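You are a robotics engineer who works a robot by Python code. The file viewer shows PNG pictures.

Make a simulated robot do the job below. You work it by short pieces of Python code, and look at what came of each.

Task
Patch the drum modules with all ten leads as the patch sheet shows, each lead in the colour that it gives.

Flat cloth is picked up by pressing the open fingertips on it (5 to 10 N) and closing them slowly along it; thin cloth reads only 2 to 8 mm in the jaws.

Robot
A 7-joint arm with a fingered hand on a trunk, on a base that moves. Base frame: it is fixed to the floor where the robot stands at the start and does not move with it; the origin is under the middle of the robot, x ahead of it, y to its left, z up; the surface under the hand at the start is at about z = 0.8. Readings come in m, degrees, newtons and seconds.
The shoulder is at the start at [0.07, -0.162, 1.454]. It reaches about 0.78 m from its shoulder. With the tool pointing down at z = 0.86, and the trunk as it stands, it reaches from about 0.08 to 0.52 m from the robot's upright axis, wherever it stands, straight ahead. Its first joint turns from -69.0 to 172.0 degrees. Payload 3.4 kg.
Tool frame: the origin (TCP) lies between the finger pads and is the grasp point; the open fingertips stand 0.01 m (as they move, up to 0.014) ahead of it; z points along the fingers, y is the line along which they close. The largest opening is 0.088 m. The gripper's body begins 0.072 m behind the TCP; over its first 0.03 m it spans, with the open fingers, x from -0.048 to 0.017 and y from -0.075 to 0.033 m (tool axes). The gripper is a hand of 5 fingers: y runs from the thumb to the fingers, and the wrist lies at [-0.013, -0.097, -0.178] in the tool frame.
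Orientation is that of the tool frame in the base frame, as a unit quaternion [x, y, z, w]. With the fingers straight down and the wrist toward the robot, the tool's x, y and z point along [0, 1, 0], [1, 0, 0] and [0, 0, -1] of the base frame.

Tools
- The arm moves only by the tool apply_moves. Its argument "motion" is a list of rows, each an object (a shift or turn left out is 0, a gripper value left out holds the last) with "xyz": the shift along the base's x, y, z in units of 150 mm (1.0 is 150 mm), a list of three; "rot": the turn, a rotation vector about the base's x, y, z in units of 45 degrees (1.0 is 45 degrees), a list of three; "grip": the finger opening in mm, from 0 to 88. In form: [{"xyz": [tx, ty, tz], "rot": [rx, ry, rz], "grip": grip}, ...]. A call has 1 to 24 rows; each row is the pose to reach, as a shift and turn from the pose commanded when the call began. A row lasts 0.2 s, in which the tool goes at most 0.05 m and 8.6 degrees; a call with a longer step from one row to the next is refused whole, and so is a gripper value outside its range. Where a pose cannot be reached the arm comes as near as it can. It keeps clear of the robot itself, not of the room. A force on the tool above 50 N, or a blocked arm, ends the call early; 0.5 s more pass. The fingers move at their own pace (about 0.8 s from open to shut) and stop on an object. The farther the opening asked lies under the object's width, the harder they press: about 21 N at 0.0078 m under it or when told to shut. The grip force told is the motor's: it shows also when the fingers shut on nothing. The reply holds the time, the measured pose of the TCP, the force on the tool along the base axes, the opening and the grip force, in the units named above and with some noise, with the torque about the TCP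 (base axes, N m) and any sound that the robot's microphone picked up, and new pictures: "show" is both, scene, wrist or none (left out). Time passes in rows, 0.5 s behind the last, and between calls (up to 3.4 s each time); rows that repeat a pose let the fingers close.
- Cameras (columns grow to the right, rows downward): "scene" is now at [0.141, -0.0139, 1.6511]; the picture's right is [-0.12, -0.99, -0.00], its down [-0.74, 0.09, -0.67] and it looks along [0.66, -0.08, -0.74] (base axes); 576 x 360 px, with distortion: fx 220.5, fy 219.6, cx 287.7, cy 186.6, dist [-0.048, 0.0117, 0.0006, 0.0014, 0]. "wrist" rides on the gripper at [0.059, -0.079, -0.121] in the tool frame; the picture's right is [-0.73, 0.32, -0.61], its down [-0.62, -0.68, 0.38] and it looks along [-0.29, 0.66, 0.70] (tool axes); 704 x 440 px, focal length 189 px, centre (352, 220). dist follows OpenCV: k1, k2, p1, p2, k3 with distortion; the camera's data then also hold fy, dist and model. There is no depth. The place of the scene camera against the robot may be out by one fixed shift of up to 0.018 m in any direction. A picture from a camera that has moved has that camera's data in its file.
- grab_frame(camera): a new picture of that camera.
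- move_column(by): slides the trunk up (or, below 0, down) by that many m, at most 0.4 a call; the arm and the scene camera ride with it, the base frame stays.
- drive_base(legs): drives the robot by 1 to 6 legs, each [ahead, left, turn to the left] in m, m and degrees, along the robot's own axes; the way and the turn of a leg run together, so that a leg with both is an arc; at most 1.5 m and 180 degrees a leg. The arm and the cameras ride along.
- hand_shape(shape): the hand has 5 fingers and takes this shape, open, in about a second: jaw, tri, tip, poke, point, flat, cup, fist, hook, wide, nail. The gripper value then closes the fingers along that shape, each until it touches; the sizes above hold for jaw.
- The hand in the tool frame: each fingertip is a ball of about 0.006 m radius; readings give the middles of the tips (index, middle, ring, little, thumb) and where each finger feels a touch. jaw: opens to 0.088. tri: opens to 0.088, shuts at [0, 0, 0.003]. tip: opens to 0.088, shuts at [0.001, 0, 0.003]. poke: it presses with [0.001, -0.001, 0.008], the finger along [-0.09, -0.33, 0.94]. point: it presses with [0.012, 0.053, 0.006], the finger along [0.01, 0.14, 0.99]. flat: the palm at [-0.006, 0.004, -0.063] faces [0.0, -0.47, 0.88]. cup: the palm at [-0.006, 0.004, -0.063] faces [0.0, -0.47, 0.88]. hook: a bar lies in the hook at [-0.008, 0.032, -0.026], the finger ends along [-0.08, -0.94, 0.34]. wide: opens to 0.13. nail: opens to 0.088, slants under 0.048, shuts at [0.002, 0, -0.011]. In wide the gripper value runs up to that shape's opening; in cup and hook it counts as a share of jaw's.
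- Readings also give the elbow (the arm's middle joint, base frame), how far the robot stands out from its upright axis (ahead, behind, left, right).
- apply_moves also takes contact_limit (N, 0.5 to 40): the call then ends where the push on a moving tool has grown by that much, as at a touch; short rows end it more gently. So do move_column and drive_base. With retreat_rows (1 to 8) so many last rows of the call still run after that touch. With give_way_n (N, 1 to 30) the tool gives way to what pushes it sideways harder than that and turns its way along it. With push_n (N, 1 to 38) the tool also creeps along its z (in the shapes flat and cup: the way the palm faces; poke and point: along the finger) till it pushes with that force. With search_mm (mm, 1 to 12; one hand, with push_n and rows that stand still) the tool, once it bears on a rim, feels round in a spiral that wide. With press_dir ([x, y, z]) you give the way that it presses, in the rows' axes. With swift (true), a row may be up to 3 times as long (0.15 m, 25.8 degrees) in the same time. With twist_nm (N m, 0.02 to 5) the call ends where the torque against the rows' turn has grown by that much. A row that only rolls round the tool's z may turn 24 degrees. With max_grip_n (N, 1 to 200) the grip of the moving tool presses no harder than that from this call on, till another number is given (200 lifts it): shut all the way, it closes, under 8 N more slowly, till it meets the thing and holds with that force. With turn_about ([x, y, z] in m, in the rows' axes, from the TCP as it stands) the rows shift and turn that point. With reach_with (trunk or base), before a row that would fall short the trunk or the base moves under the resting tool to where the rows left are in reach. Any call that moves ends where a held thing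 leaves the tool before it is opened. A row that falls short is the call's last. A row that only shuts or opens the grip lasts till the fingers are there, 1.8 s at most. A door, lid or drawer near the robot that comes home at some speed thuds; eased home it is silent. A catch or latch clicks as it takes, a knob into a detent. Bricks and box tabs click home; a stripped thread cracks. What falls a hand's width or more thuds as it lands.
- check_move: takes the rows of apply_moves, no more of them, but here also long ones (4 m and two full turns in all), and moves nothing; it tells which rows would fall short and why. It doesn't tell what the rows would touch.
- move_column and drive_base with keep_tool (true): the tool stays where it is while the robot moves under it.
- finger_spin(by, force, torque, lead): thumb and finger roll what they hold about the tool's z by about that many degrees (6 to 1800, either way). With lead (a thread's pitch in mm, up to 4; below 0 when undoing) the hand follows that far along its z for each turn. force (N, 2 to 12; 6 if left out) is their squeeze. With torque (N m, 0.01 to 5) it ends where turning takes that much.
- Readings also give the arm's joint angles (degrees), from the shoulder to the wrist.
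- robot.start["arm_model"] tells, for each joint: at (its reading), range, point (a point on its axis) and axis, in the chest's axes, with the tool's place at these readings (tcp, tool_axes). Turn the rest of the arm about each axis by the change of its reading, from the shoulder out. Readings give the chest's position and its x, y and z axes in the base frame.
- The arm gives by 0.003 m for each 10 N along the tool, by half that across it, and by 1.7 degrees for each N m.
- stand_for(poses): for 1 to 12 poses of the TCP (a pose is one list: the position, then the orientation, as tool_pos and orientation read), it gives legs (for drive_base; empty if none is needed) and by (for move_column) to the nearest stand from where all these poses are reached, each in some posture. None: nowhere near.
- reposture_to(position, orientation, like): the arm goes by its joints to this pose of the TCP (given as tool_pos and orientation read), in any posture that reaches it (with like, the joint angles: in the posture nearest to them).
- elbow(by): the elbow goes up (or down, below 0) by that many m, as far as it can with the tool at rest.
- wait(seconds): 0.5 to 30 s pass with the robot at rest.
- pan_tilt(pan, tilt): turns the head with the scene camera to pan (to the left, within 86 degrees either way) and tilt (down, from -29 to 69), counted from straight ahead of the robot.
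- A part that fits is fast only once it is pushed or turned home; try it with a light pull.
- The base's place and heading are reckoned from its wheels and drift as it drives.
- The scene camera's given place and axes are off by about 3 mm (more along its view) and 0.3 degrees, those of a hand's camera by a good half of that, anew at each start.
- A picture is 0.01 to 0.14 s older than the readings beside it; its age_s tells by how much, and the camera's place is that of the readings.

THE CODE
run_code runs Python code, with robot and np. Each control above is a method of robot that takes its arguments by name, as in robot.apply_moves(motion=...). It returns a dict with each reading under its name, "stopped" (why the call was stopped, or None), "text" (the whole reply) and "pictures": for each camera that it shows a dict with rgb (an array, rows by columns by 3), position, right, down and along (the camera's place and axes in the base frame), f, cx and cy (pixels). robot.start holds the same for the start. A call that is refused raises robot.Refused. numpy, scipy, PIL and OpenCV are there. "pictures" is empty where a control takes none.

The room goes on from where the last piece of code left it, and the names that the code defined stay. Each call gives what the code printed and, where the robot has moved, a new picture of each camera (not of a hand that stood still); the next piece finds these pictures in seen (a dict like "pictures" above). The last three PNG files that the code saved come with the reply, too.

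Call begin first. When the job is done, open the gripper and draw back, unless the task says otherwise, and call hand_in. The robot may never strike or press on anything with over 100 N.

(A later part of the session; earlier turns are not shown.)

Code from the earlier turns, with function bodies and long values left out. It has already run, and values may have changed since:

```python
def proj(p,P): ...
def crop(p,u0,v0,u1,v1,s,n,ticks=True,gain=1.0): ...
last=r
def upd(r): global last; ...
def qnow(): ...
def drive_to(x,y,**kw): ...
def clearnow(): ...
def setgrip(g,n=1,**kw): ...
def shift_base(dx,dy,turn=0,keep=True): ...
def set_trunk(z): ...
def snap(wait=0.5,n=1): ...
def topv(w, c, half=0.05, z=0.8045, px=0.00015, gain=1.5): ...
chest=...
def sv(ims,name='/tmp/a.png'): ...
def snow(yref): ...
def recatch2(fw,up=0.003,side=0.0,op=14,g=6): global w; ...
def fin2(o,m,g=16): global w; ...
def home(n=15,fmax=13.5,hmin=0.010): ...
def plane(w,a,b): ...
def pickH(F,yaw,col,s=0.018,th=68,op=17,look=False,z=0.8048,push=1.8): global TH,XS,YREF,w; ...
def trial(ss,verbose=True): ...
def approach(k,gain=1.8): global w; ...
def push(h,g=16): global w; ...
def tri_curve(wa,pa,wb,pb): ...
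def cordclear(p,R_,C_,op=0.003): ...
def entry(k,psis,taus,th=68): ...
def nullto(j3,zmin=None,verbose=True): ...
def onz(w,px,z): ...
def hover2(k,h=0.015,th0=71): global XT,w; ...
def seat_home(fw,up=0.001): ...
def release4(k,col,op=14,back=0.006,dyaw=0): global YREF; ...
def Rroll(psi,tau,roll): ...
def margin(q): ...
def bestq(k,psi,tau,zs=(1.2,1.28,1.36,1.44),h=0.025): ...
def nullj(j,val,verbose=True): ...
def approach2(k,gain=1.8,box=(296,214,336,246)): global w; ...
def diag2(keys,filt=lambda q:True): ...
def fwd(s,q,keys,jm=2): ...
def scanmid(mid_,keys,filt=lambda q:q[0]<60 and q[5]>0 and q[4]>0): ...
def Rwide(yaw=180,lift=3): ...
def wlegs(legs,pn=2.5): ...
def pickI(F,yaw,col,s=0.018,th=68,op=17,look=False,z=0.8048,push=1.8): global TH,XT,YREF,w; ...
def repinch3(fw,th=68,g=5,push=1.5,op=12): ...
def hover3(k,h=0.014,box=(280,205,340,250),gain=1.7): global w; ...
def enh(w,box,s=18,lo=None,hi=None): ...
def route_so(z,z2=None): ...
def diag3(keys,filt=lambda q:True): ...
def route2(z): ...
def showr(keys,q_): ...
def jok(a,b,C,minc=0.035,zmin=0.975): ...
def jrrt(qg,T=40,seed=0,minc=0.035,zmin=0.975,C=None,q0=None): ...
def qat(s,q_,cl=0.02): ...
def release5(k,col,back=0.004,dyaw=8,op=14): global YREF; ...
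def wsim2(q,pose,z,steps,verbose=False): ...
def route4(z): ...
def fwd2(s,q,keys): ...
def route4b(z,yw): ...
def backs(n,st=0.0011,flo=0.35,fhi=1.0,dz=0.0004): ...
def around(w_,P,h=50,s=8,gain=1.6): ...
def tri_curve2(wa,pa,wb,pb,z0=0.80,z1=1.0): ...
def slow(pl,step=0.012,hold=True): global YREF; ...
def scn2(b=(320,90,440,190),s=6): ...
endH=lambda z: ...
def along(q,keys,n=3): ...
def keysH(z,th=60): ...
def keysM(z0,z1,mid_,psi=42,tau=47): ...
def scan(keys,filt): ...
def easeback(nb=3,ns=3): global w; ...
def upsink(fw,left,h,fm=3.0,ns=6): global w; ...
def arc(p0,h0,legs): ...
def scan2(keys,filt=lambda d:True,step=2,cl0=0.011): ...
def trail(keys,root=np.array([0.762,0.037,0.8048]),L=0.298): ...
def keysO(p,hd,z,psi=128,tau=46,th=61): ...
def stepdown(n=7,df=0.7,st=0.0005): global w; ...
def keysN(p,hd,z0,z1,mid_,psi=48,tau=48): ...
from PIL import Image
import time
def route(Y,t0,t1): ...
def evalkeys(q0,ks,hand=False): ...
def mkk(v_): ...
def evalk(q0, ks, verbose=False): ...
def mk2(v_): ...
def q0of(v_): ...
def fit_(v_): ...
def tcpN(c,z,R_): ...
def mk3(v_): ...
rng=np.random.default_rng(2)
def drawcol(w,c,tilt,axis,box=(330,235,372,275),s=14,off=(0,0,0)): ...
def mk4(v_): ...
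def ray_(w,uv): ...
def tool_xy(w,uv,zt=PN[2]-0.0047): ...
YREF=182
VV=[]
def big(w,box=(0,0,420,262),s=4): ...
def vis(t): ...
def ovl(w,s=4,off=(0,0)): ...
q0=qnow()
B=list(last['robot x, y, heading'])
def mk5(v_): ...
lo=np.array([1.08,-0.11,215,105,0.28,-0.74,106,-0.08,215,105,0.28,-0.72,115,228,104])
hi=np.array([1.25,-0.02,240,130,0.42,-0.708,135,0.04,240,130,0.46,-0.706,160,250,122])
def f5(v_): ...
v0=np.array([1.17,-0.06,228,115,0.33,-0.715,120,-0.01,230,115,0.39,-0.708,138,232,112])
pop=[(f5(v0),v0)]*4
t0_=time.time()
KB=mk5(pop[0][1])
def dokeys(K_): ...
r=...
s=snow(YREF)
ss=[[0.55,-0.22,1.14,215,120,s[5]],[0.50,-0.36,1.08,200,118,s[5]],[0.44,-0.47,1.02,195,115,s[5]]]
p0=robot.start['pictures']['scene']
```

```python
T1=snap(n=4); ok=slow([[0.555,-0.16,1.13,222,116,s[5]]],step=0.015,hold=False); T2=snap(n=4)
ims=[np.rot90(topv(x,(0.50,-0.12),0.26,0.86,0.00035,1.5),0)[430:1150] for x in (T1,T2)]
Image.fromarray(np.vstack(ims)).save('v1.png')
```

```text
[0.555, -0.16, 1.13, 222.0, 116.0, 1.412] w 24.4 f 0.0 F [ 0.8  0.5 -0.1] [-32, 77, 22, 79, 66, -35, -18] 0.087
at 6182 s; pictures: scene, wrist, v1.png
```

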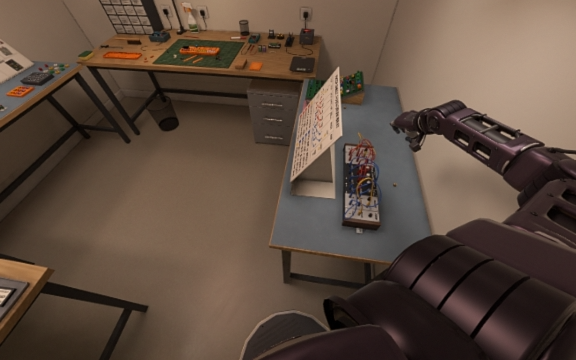

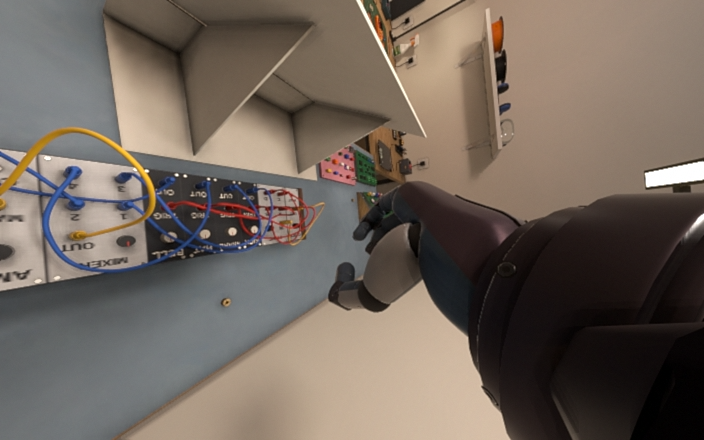

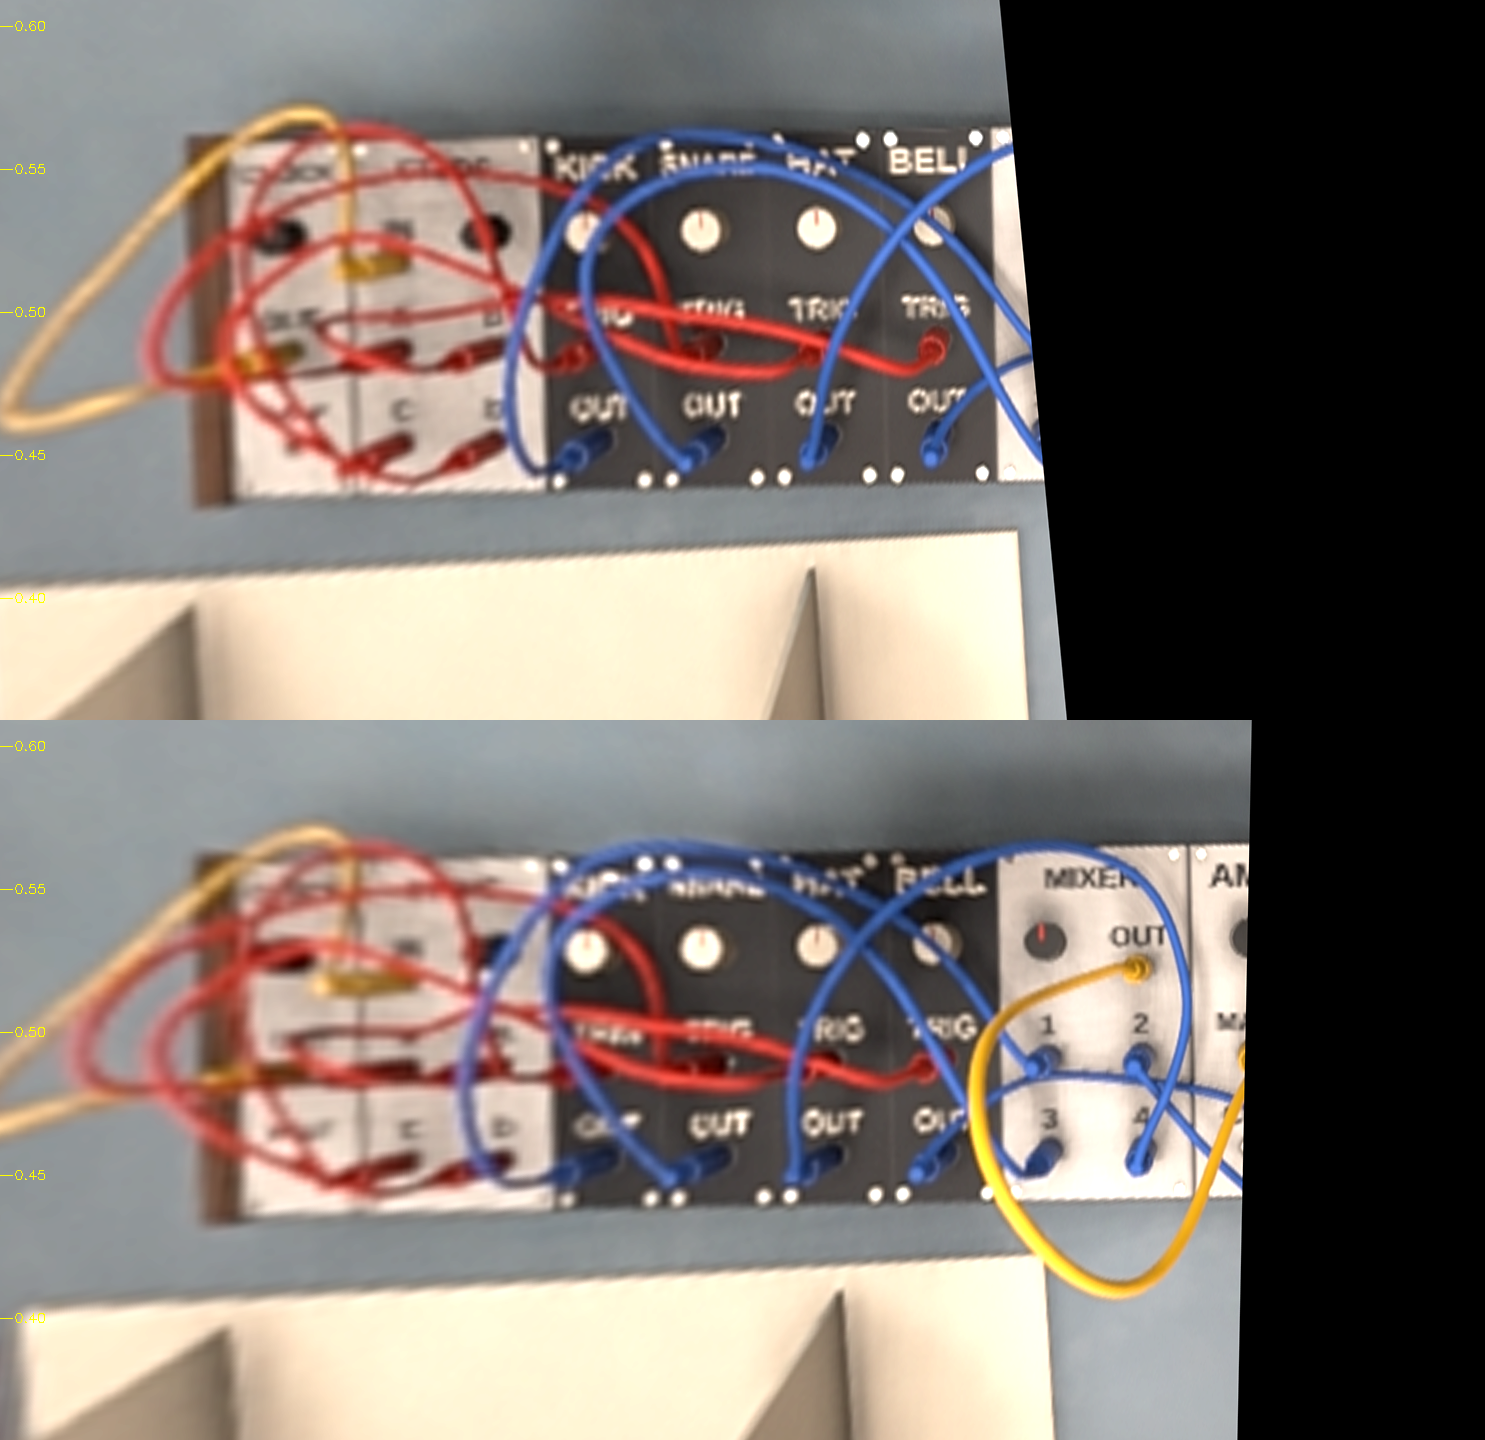

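```python
s=snow(YREF)
for t in ([0.55,-0.28,1.13,205,116,s[5]],[0.55,-0.26,1.13,195,120,s[5]],[0.54,-0.24,1.13,190,115,s[5]]):
    if trial([t]): slow([t],step=0.02,hold=False); break
r=drive_to(0.31,-0.98,contact_limit=4); setgrip(80,n=3); r=upd(robot.wait(seconds=3)); print(r['tool_pos'],r['grip_width'],r['mean force'],clearnow())
sc=robot.pan_tilt(pan=-42,tilt=45)['pictures']['scene']; c=proj(sc,np.array([0.5,-0.1,0.85]))[0]
sv([crop(sc,c[0]-110,c[1]-90,c[0]+110,c[1]+80,6,None,gain=1.4,ticks=False)])
```

```text
[0.55, -0.28, 1.13, 205.0, 116.0, 1.413] m 18 arm 60 hand 135 sheet [-44, 54, 43, 114, 32, -63, 11]
   [0.55, -0.28, 1.13, 205.0, 116.0, 1.413] w 24.4 f 0.1 F [-0.1  0.5  0.5] [-43, 53, 43, 115, 32, -64, 10] 0.063 
base [0.3087, -0.9762, 129.7] None tool [0.5344, -0.3902, 1.1227] elbow [0.6567, -0.7278, 1.2749]
[0.5356, -0.3893, 1.1225] 0.0796 [-0.04, -0.1, -0.01] 0.08510000000000001
at 6196 s; pictures: scene, wrist, a.png
```

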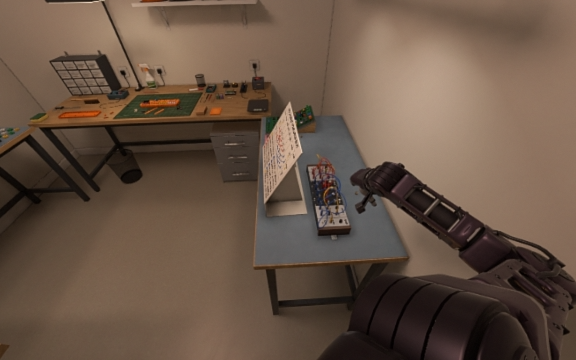

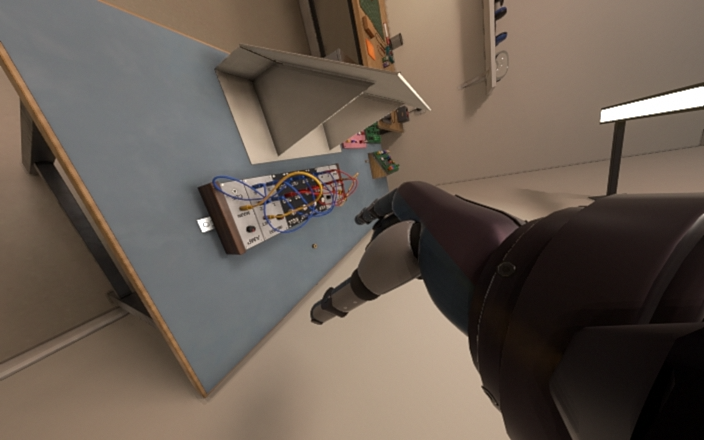

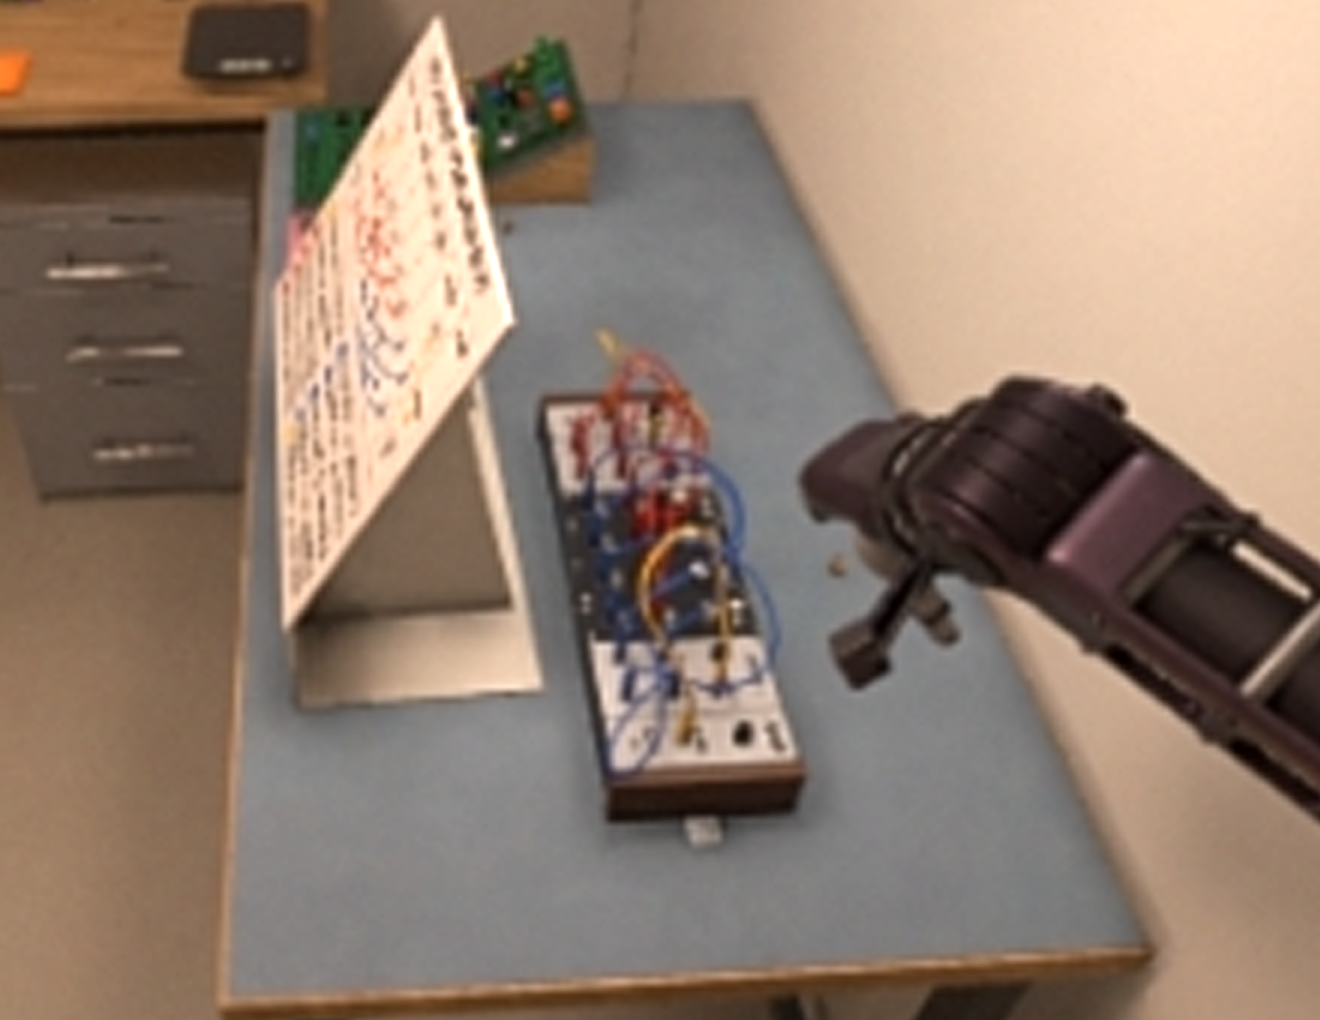

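Request:
hand_in()

```text
Handed in.
```

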